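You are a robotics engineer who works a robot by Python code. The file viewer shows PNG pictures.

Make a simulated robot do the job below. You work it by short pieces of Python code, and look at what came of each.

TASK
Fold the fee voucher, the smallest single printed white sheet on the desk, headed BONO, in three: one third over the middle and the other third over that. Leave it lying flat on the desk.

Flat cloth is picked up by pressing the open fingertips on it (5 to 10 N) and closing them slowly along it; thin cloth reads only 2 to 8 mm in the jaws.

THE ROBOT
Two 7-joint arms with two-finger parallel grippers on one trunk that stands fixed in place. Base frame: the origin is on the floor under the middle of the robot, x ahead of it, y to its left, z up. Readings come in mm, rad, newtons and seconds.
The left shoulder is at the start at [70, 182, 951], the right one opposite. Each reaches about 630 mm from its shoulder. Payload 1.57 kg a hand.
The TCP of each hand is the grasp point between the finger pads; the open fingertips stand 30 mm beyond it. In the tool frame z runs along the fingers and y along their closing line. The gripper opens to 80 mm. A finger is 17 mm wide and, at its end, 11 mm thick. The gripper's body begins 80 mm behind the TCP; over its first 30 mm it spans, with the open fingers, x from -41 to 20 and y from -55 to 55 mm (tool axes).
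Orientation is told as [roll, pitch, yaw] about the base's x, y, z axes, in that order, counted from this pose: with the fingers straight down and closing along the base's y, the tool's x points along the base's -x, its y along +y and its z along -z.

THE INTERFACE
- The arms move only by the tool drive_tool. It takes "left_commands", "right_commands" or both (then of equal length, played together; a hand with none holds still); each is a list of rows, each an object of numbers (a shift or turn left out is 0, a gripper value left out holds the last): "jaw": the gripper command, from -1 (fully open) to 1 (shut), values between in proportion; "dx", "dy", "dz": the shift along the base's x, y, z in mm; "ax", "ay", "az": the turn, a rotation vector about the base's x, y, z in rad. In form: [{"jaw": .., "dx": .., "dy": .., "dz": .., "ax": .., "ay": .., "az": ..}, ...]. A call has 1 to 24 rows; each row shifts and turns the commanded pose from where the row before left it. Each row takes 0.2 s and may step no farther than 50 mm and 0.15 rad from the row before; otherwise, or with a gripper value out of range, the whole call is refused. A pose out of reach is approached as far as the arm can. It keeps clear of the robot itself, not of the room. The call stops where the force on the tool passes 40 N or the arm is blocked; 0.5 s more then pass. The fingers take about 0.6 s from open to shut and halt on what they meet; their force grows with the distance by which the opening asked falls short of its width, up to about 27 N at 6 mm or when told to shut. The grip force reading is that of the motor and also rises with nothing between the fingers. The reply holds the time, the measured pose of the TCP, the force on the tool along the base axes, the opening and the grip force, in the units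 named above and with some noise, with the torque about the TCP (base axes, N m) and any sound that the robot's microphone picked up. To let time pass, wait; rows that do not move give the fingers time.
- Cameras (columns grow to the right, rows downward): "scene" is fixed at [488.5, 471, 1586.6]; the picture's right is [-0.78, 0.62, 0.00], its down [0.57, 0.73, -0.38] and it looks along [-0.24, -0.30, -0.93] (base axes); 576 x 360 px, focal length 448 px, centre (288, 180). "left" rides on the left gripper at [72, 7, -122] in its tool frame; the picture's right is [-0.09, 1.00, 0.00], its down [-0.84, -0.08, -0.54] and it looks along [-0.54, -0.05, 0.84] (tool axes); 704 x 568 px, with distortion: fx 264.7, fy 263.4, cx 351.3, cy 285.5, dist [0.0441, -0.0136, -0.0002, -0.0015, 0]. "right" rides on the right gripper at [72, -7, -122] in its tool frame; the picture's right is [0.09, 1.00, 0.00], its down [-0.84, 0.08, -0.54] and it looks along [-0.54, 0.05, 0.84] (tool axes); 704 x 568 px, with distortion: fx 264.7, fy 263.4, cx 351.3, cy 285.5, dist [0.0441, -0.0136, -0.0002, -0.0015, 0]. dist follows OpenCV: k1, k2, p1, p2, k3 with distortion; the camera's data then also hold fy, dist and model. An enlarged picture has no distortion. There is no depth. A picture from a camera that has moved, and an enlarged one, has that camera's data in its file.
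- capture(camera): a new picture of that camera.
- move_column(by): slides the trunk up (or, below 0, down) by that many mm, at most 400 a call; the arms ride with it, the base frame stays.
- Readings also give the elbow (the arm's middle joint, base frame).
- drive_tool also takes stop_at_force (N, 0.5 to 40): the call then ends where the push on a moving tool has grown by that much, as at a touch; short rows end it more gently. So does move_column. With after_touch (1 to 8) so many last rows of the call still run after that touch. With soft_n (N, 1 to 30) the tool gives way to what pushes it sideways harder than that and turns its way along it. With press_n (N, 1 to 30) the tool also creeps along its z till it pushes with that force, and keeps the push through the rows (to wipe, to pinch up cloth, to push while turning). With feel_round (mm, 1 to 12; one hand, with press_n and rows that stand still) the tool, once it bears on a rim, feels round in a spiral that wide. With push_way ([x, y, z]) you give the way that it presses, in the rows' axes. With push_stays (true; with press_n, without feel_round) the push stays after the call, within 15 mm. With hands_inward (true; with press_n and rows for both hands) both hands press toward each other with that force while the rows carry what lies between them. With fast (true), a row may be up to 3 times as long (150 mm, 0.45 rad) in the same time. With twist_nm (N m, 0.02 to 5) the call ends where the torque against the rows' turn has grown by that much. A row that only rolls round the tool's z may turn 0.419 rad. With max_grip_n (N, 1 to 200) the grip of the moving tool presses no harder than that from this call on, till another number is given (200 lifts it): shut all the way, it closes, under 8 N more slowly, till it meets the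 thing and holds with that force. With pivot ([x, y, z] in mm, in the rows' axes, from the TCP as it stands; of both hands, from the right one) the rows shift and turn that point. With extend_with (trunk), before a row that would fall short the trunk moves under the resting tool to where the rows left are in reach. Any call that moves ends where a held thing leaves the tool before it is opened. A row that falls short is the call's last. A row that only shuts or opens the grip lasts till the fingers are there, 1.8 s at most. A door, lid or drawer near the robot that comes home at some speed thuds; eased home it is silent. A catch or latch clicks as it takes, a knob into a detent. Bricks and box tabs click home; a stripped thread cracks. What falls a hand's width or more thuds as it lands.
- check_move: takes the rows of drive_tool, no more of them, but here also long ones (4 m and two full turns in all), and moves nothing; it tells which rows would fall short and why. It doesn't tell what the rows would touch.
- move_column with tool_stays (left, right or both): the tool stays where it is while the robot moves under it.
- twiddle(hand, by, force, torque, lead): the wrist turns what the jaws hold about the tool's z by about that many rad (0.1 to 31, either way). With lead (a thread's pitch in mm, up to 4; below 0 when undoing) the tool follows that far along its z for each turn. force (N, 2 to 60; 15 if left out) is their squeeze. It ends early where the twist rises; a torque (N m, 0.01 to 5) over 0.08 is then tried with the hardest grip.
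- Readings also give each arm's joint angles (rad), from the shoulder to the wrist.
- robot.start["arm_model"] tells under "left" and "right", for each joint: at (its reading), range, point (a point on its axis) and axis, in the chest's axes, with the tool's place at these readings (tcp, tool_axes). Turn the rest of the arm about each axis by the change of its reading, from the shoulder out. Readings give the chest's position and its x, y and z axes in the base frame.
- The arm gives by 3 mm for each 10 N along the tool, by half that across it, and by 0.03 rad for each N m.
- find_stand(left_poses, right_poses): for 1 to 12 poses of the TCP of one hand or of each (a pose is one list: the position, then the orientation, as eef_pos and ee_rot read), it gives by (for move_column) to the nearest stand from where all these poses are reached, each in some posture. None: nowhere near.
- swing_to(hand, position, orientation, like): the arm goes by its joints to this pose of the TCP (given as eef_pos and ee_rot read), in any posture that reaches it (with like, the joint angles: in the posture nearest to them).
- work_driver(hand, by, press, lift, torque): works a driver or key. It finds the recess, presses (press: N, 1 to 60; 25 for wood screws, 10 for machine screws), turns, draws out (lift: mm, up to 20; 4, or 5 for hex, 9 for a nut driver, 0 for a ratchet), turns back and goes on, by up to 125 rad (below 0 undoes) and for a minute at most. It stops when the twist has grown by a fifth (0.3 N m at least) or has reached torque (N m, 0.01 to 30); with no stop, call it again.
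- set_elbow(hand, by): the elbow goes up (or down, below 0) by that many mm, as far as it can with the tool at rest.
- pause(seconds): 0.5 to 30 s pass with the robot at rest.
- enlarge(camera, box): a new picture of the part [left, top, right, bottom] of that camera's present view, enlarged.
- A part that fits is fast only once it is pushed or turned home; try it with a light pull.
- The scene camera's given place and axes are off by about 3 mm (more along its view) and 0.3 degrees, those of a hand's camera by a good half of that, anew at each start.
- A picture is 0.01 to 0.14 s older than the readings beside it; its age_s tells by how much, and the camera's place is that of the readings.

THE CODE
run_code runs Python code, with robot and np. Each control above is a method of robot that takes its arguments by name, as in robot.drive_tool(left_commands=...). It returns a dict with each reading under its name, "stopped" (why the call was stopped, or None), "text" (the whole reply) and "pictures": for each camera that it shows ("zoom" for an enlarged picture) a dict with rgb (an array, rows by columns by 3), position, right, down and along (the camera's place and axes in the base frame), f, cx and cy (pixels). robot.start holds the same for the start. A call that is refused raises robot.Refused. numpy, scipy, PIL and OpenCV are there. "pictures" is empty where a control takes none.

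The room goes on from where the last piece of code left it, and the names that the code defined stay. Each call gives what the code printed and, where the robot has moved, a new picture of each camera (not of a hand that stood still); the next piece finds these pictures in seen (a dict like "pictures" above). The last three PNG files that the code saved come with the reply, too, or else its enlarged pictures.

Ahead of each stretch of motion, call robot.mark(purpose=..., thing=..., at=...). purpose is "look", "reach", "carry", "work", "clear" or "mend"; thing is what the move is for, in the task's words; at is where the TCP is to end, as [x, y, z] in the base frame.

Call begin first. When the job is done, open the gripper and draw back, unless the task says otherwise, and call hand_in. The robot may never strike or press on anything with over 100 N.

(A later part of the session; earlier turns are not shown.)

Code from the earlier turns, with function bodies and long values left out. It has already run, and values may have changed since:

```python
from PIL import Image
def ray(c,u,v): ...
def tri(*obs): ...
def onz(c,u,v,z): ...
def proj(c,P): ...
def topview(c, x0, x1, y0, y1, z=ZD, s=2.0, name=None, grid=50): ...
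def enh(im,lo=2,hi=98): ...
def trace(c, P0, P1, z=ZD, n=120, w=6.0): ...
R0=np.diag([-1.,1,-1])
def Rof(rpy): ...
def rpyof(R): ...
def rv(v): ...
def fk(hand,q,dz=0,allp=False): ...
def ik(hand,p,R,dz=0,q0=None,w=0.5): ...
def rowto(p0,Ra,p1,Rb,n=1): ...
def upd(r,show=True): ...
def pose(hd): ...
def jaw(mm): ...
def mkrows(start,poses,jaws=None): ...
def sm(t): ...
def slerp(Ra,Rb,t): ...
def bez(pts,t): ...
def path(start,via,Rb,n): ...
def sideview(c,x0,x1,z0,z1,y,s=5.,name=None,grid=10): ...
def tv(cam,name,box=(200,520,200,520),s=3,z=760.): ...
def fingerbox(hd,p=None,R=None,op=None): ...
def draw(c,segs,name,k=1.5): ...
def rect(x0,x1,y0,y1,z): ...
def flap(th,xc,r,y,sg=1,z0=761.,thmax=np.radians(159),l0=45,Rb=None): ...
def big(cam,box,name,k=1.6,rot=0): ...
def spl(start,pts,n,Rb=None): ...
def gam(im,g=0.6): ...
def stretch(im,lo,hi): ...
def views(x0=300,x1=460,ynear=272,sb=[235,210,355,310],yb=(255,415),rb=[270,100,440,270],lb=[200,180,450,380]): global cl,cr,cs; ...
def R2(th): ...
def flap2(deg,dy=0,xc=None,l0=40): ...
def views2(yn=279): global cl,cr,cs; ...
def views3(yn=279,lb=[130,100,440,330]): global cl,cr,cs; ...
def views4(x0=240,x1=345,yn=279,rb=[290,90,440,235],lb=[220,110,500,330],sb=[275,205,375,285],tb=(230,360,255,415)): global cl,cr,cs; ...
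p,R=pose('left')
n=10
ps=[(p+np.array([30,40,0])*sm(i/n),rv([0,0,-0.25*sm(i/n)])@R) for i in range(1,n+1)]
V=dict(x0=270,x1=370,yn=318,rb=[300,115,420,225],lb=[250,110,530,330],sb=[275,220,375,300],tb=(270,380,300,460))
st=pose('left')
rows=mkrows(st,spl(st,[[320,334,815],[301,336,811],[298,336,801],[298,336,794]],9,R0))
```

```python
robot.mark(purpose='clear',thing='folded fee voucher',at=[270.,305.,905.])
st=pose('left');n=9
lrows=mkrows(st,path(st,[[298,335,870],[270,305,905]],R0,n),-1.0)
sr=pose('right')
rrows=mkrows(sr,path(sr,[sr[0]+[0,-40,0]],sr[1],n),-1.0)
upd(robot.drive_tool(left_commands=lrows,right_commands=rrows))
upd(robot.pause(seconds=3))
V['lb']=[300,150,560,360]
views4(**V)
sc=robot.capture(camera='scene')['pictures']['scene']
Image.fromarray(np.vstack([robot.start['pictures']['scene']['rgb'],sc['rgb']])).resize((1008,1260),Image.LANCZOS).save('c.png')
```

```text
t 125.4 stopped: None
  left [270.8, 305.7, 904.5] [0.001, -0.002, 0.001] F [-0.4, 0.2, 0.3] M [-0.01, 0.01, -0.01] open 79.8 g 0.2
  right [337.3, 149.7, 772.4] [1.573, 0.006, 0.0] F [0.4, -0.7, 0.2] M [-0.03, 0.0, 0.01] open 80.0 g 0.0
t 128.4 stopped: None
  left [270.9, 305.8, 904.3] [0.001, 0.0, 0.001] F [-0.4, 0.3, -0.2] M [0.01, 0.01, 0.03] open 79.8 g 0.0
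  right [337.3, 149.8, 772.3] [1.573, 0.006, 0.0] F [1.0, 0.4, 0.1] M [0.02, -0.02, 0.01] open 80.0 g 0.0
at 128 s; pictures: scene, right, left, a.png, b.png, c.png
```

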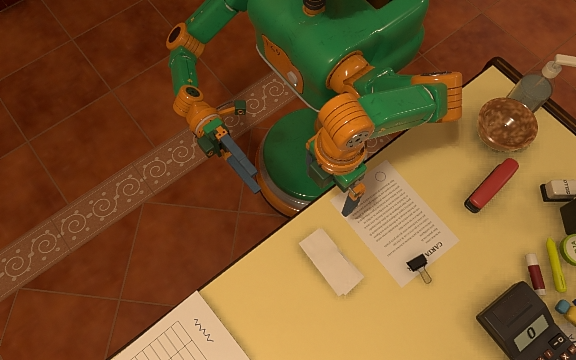

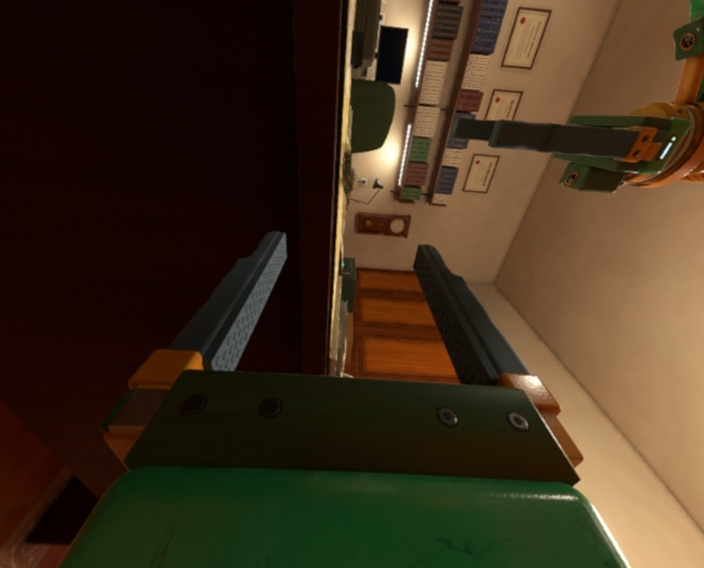

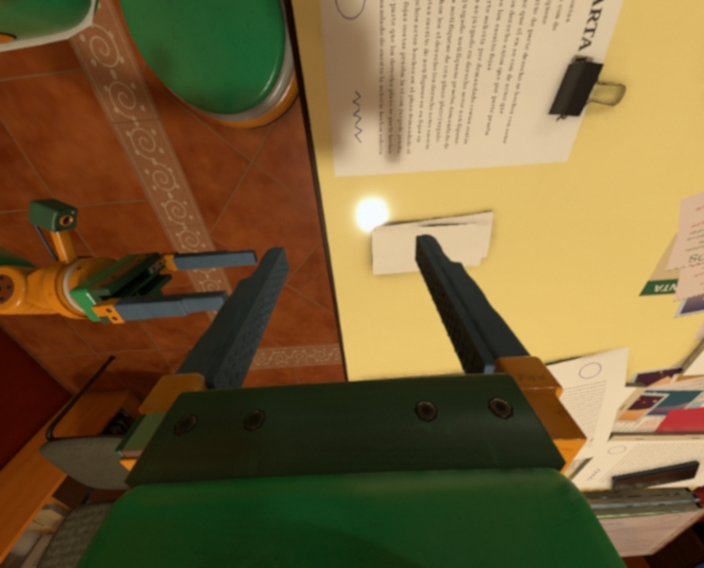

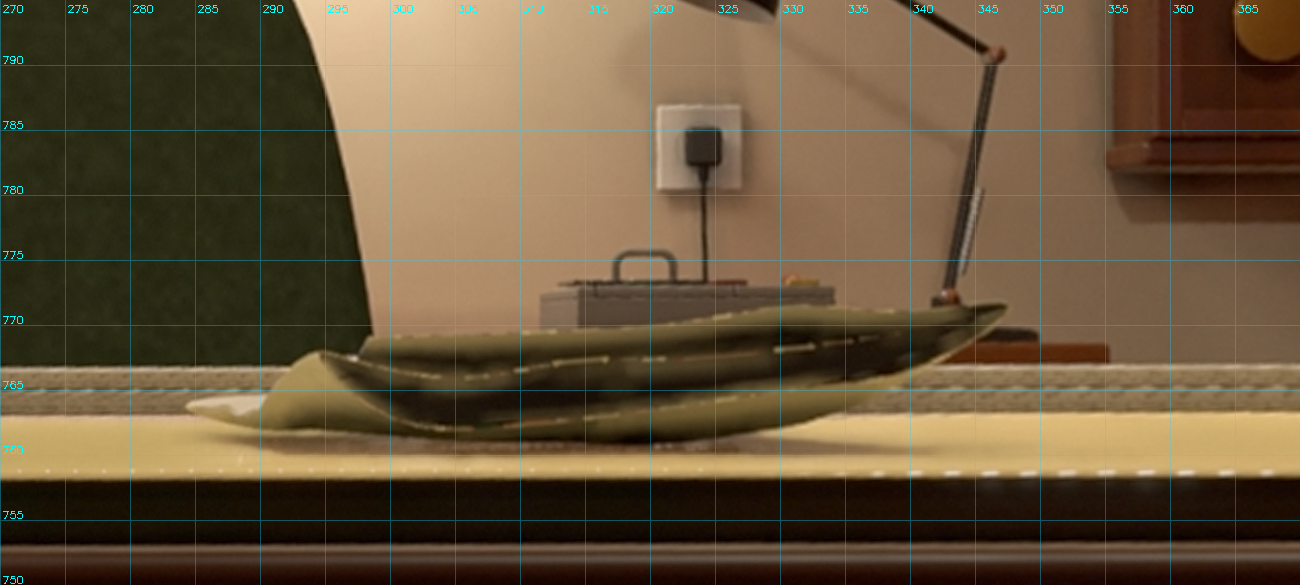

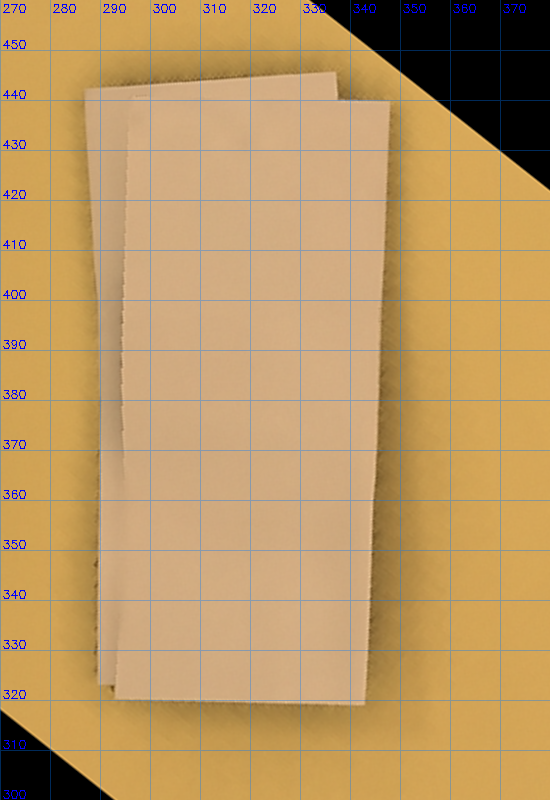

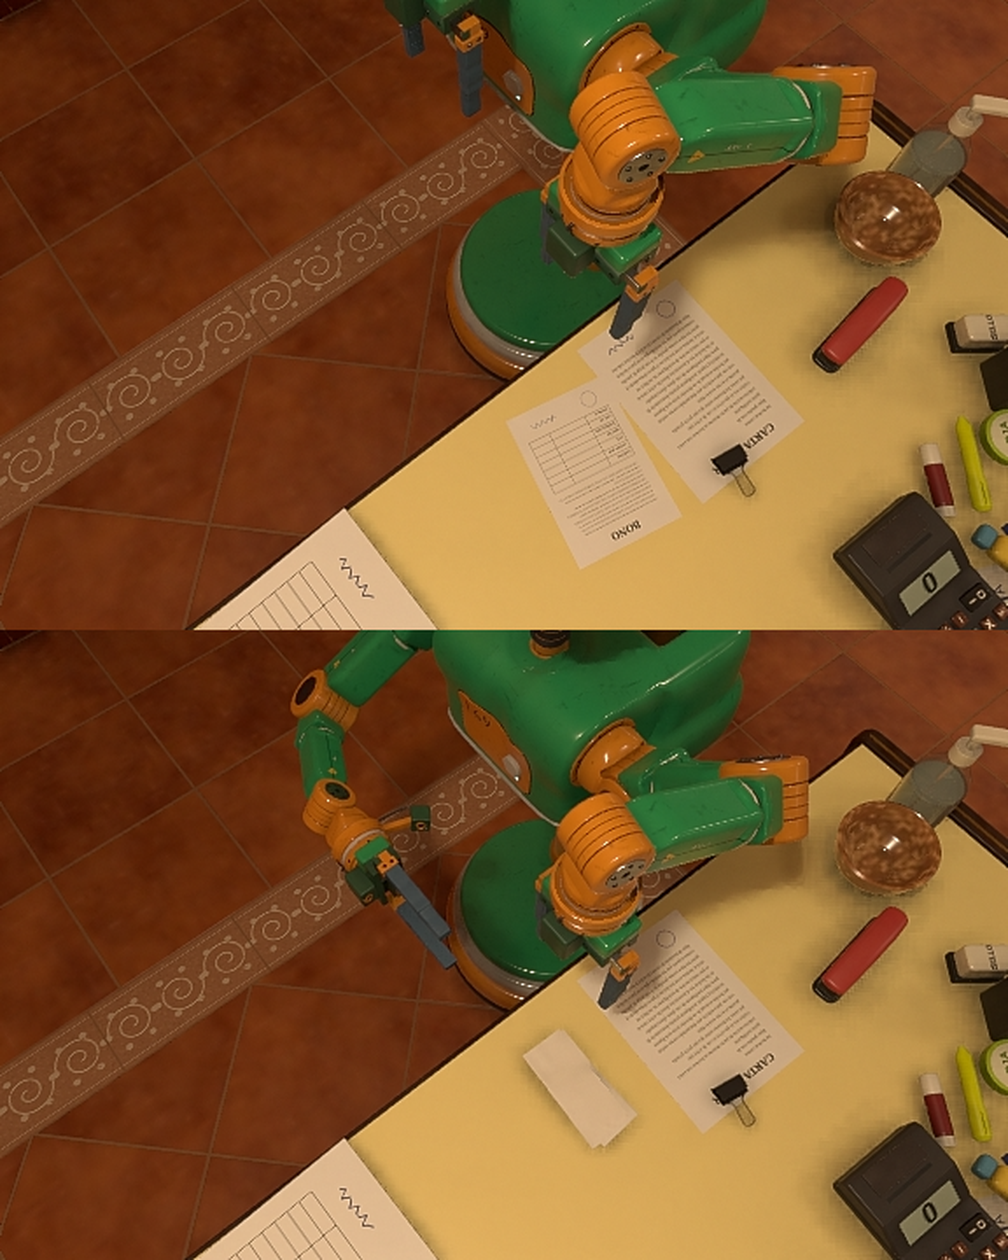

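Request:
hand_in()

```text
Handed in.
```

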